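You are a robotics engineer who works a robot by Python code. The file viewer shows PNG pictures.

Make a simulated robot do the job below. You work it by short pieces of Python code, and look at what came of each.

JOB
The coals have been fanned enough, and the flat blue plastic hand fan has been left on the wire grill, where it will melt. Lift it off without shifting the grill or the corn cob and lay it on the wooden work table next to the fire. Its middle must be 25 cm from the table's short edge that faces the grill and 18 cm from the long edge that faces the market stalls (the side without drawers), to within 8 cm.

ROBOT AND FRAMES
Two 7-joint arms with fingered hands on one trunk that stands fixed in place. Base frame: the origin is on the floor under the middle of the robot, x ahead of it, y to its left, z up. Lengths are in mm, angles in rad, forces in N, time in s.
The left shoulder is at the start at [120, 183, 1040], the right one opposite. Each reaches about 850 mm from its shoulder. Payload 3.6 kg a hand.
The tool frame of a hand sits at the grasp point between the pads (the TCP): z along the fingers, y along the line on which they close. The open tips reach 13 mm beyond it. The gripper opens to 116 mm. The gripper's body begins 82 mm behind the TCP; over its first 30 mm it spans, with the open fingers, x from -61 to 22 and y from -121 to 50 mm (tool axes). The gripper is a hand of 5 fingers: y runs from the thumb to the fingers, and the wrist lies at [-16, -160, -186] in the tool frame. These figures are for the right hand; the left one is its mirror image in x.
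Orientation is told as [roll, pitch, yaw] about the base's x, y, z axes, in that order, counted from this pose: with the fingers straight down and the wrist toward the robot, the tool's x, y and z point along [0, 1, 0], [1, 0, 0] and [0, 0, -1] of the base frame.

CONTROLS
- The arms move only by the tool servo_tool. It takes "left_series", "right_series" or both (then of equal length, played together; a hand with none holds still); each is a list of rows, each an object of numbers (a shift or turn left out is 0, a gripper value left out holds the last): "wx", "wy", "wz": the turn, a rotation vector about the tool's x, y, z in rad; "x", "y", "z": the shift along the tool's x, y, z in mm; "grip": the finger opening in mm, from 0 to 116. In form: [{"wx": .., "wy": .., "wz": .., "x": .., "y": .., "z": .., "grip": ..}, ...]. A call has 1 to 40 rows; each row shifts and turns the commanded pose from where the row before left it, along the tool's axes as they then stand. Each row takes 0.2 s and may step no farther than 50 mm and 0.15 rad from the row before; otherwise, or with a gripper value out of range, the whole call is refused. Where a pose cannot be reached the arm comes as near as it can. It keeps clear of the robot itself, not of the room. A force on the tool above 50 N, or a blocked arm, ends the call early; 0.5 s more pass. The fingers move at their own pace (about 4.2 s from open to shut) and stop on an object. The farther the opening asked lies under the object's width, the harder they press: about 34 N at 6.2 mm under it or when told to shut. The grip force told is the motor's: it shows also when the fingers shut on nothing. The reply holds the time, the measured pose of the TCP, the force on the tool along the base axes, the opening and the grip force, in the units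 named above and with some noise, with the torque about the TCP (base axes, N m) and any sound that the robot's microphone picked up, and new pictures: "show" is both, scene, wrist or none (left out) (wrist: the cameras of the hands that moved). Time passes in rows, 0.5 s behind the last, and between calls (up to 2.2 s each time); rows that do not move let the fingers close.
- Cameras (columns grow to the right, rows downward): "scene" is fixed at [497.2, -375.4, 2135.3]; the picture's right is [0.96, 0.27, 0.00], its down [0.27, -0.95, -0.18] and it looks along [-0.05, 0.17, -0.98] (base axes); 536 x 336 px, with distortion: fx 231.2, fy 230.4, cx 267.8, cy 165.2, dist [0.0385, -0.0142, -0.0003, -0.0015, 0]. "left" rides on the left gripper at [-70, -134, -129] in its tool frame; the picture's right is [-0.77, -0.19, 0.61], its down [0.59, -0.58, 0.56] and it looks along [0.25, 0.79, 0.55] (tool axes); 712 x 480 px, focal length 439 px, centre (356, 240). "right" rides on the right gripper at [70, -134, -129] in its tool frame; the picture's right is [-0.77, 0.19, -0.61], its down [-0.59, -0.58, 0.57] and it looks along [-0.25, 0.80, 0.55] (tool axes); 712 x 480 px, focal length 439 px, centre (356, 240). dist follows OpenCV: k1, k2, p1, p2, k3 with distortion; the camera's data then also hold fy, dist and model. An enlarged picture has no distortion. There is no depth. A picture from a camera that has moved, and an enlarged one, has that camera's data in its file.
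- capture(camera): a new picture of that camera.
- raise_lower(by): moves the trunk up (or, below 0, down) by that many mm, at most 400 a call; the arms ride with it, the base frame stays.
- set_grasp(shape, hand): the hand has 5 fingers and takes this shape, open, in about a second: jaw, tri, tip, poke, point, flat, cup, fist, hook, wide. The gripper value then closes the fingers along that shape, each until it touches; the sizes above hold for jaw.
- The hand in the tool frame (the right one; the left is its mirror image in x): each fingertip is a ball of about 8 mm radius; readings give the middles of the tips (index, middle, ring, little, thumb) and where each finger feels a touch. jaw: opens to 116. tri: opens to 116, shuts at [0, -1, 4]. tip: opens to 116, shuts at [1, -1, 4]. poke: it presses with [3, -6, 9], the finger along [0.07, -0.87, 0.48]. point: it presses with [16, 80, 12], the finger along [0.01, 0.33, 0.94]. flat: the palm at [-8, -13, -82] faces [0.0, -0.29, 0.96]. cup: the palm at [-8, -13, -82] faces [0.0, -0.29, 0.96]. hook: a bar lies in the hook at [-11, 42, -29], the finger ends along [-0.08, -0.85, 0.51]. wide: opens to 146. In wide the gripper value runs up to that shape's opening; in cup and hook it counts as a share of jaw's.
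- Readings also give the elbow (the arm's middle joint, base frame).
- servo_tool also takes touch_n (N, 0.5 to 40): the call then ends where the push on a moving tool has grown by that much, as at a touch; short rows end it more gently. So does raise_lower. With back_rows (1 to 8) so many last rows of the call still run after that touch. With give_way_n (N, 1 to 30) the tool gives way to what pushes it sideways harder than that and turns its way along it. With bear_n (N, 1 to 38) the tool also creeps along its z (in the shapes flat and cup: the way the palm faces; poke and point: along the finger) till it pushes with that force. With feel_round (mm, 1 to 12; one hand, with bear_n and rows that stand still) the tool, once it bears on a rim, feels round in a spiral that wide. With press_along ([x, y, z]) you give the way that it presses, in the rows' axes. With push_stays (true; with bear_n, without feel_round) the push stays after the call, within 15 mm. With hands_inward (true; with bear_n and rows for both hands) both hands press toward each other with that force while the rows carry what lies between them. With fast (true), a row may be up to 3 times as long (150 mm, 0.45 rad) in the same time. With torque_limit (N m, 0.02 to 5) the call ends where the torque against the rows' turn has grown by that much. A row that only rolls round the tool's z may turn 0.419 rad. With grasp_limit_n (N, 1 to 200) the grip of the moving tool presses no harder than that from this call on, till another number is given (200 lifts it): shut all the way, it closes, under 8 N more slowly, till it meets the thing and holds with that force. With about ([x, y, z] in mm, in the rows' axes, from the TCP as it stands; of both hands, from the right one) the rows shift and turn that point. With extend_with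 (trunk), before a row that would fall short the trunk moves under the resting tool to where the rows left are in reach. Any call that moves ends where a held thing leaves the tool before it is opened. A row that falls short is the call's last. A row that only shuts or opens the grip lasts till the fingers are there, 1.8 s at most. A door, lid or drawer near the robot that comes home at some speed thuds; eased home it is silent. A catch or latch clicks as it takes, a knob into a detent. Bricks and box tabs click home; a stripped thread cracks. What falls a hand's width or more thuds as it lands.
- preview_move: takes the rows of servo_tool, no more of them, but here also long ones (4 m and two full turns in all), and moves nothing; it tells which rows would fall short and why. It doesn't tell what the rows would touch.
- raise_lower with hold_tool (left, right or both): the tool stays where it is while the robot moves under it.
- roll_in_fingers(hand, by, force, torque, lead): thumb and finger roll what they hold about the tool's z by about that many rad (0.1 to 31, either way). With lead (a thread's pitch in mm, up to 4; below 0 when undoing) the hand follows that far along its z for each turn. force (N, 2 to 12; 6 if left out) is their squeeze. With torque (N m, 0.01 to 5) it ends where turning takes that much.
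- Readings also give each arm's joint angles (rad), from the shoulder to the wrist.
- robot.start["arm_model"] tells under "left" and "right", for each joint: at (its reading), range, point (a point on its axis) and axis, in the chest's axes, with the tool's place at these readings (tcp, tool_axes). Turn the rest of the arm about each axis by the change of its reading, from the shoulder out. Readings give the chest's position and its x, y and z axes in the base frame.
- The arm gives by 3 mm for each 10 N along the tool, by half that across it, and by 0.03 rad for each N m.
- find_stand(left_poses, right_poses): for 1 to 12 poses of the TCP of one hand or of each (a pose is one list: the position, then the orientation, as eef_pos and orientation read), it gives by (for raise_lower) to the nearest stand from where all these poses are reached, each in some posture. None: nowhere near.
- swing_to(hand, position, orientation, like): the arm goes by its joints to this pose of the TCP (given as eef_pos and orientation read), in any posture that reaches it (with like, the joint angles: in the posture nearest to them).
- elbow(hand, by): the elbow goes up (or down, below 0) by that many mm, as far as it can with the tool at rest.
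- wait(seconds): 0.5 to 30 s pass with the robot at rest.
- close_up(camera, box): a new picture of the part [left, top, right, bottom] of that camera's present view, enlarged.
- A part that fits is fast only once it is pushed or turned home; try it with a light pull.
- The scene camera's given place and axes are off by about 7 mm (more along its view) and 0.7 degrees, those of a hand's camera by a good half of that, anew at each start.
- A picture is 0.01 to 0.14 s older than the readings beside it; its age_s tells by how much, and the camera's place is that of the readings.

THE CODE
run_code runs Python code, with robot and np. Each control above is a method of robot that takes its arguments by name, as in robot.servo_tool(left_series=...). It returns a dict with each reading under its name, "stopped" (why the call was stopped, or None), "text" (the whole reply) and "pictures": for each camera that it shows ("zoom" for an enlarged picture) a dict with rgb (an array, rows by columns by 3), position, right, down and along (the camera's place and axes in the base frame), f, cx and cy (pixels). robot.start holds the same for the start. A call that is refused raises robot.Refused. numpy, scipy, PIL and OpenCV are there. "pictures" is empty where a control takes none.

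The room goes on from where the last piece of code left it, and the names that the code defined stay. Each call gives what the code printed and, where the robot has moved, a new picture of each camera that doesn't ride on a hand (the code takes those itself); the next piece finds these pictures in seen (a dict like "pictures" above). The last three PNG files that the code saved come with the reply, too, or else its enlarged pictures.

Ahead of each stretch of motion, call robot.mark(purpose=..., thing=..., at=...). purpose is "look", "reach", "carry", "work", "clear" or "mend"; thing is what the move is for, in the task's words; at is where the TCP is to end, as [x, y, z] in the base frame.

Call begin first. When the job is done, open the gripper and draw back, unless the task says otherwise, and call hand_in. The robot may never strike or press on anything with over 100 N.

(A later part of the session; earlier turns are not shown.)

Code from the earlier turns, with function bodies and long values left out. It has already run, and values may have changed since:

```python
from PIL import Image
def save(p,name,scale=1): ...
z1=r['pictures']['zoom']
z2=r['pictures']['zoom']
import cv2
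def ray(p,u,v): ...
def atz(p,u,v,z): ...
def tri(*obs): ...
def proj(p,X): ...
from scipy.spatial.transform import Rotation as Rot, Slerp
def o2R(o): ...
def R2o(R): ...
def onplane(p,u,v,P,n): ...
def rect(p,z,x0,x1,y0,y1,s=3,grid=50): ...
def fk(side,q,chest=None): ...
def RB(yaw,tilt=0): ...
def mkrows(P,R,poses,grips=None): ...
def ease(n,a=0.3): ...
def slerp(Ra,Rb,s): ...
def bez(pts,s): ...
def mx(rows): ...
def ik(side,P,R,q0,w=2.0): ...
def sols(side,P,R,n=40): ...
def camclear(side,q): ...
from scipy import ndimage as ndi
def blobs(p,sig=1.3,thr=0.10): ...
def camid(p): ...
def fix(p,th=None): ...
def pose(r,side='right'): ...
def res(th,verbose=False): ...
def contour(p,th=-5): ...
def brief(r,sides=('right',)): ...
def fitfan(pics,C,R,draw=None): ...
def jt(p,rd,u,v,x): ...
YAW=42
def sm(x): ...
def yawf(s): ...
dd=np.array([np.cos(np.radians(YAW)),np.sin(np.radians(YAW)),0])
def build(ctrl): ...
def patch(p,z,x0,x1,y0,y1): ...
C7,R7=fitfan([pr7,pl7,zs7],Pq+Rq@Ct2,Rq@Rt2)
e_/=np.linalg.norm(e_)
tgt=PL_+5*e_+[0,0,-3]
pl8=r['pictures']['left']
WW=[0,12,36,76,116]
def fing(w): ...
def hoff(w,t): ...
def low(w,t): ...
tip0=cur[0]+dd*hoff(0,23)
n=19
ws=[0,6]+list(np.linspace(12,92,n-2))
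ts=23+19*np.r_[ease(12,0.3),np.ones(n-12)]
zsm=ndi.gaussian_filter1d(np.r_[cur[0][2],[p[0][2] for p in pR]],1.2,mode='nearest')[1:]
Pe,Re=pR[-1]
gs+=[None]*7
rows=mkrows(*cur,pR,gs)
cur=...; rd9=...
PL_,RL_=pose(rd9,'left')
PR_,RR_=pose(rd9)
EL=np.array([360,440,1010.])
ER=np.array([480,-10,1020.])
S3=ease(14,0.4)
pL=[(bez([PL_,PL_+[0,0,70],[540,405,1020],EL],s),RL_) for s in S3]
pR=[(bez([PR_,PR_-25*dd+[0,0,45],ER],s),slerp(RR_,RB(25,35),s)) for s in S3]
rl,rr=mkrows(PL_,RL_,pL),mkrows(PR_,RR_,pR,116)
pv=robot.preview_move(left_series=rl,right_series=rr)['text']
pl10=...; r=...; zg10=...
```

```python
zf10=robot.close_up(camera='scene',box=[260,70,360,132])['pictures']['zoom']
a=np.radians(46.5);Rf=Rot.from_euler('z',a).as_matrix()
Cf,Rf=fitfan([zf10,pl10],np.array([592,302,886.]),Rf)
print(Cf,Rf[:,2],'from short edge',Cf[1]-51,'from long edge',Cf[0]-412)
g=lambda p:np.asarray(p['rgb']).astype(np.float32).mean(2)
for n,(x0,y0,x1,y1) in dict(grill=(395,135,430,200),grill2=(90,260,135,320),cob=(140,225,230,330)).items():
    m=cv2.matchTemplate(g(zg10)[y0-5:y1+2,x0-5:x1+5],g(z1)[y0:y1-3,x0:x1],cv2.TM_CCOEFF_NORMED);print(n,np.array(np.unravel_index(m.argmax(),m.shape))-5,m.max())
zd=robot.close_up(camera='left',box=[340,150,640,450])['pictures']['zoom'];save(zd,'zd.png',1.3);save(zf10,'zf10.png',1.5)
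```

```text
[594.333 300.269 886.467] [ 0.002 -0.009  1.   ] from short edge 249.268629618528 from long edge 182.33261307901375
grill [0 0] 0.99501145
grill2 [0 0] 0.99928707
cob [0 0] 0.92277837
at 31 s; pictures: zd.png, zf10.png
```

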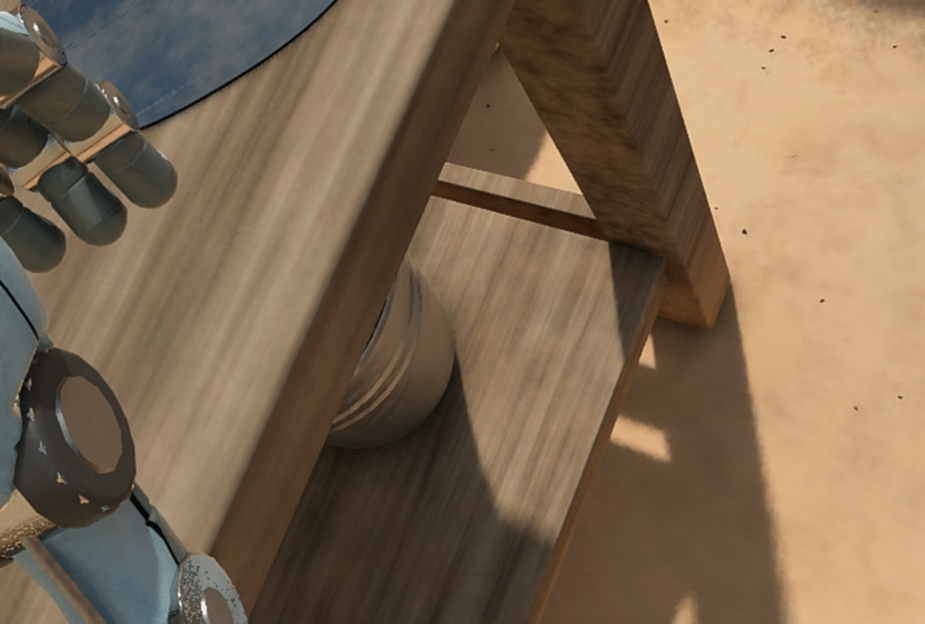

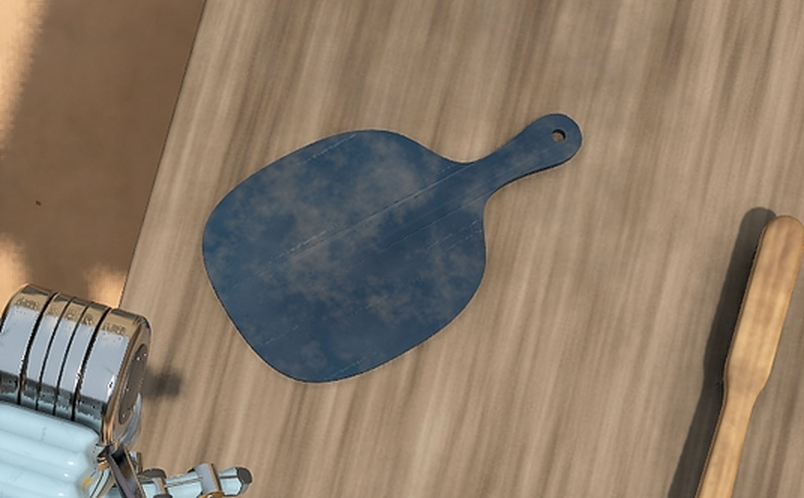

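Request:
hand_in()

```text
Handed in.
```

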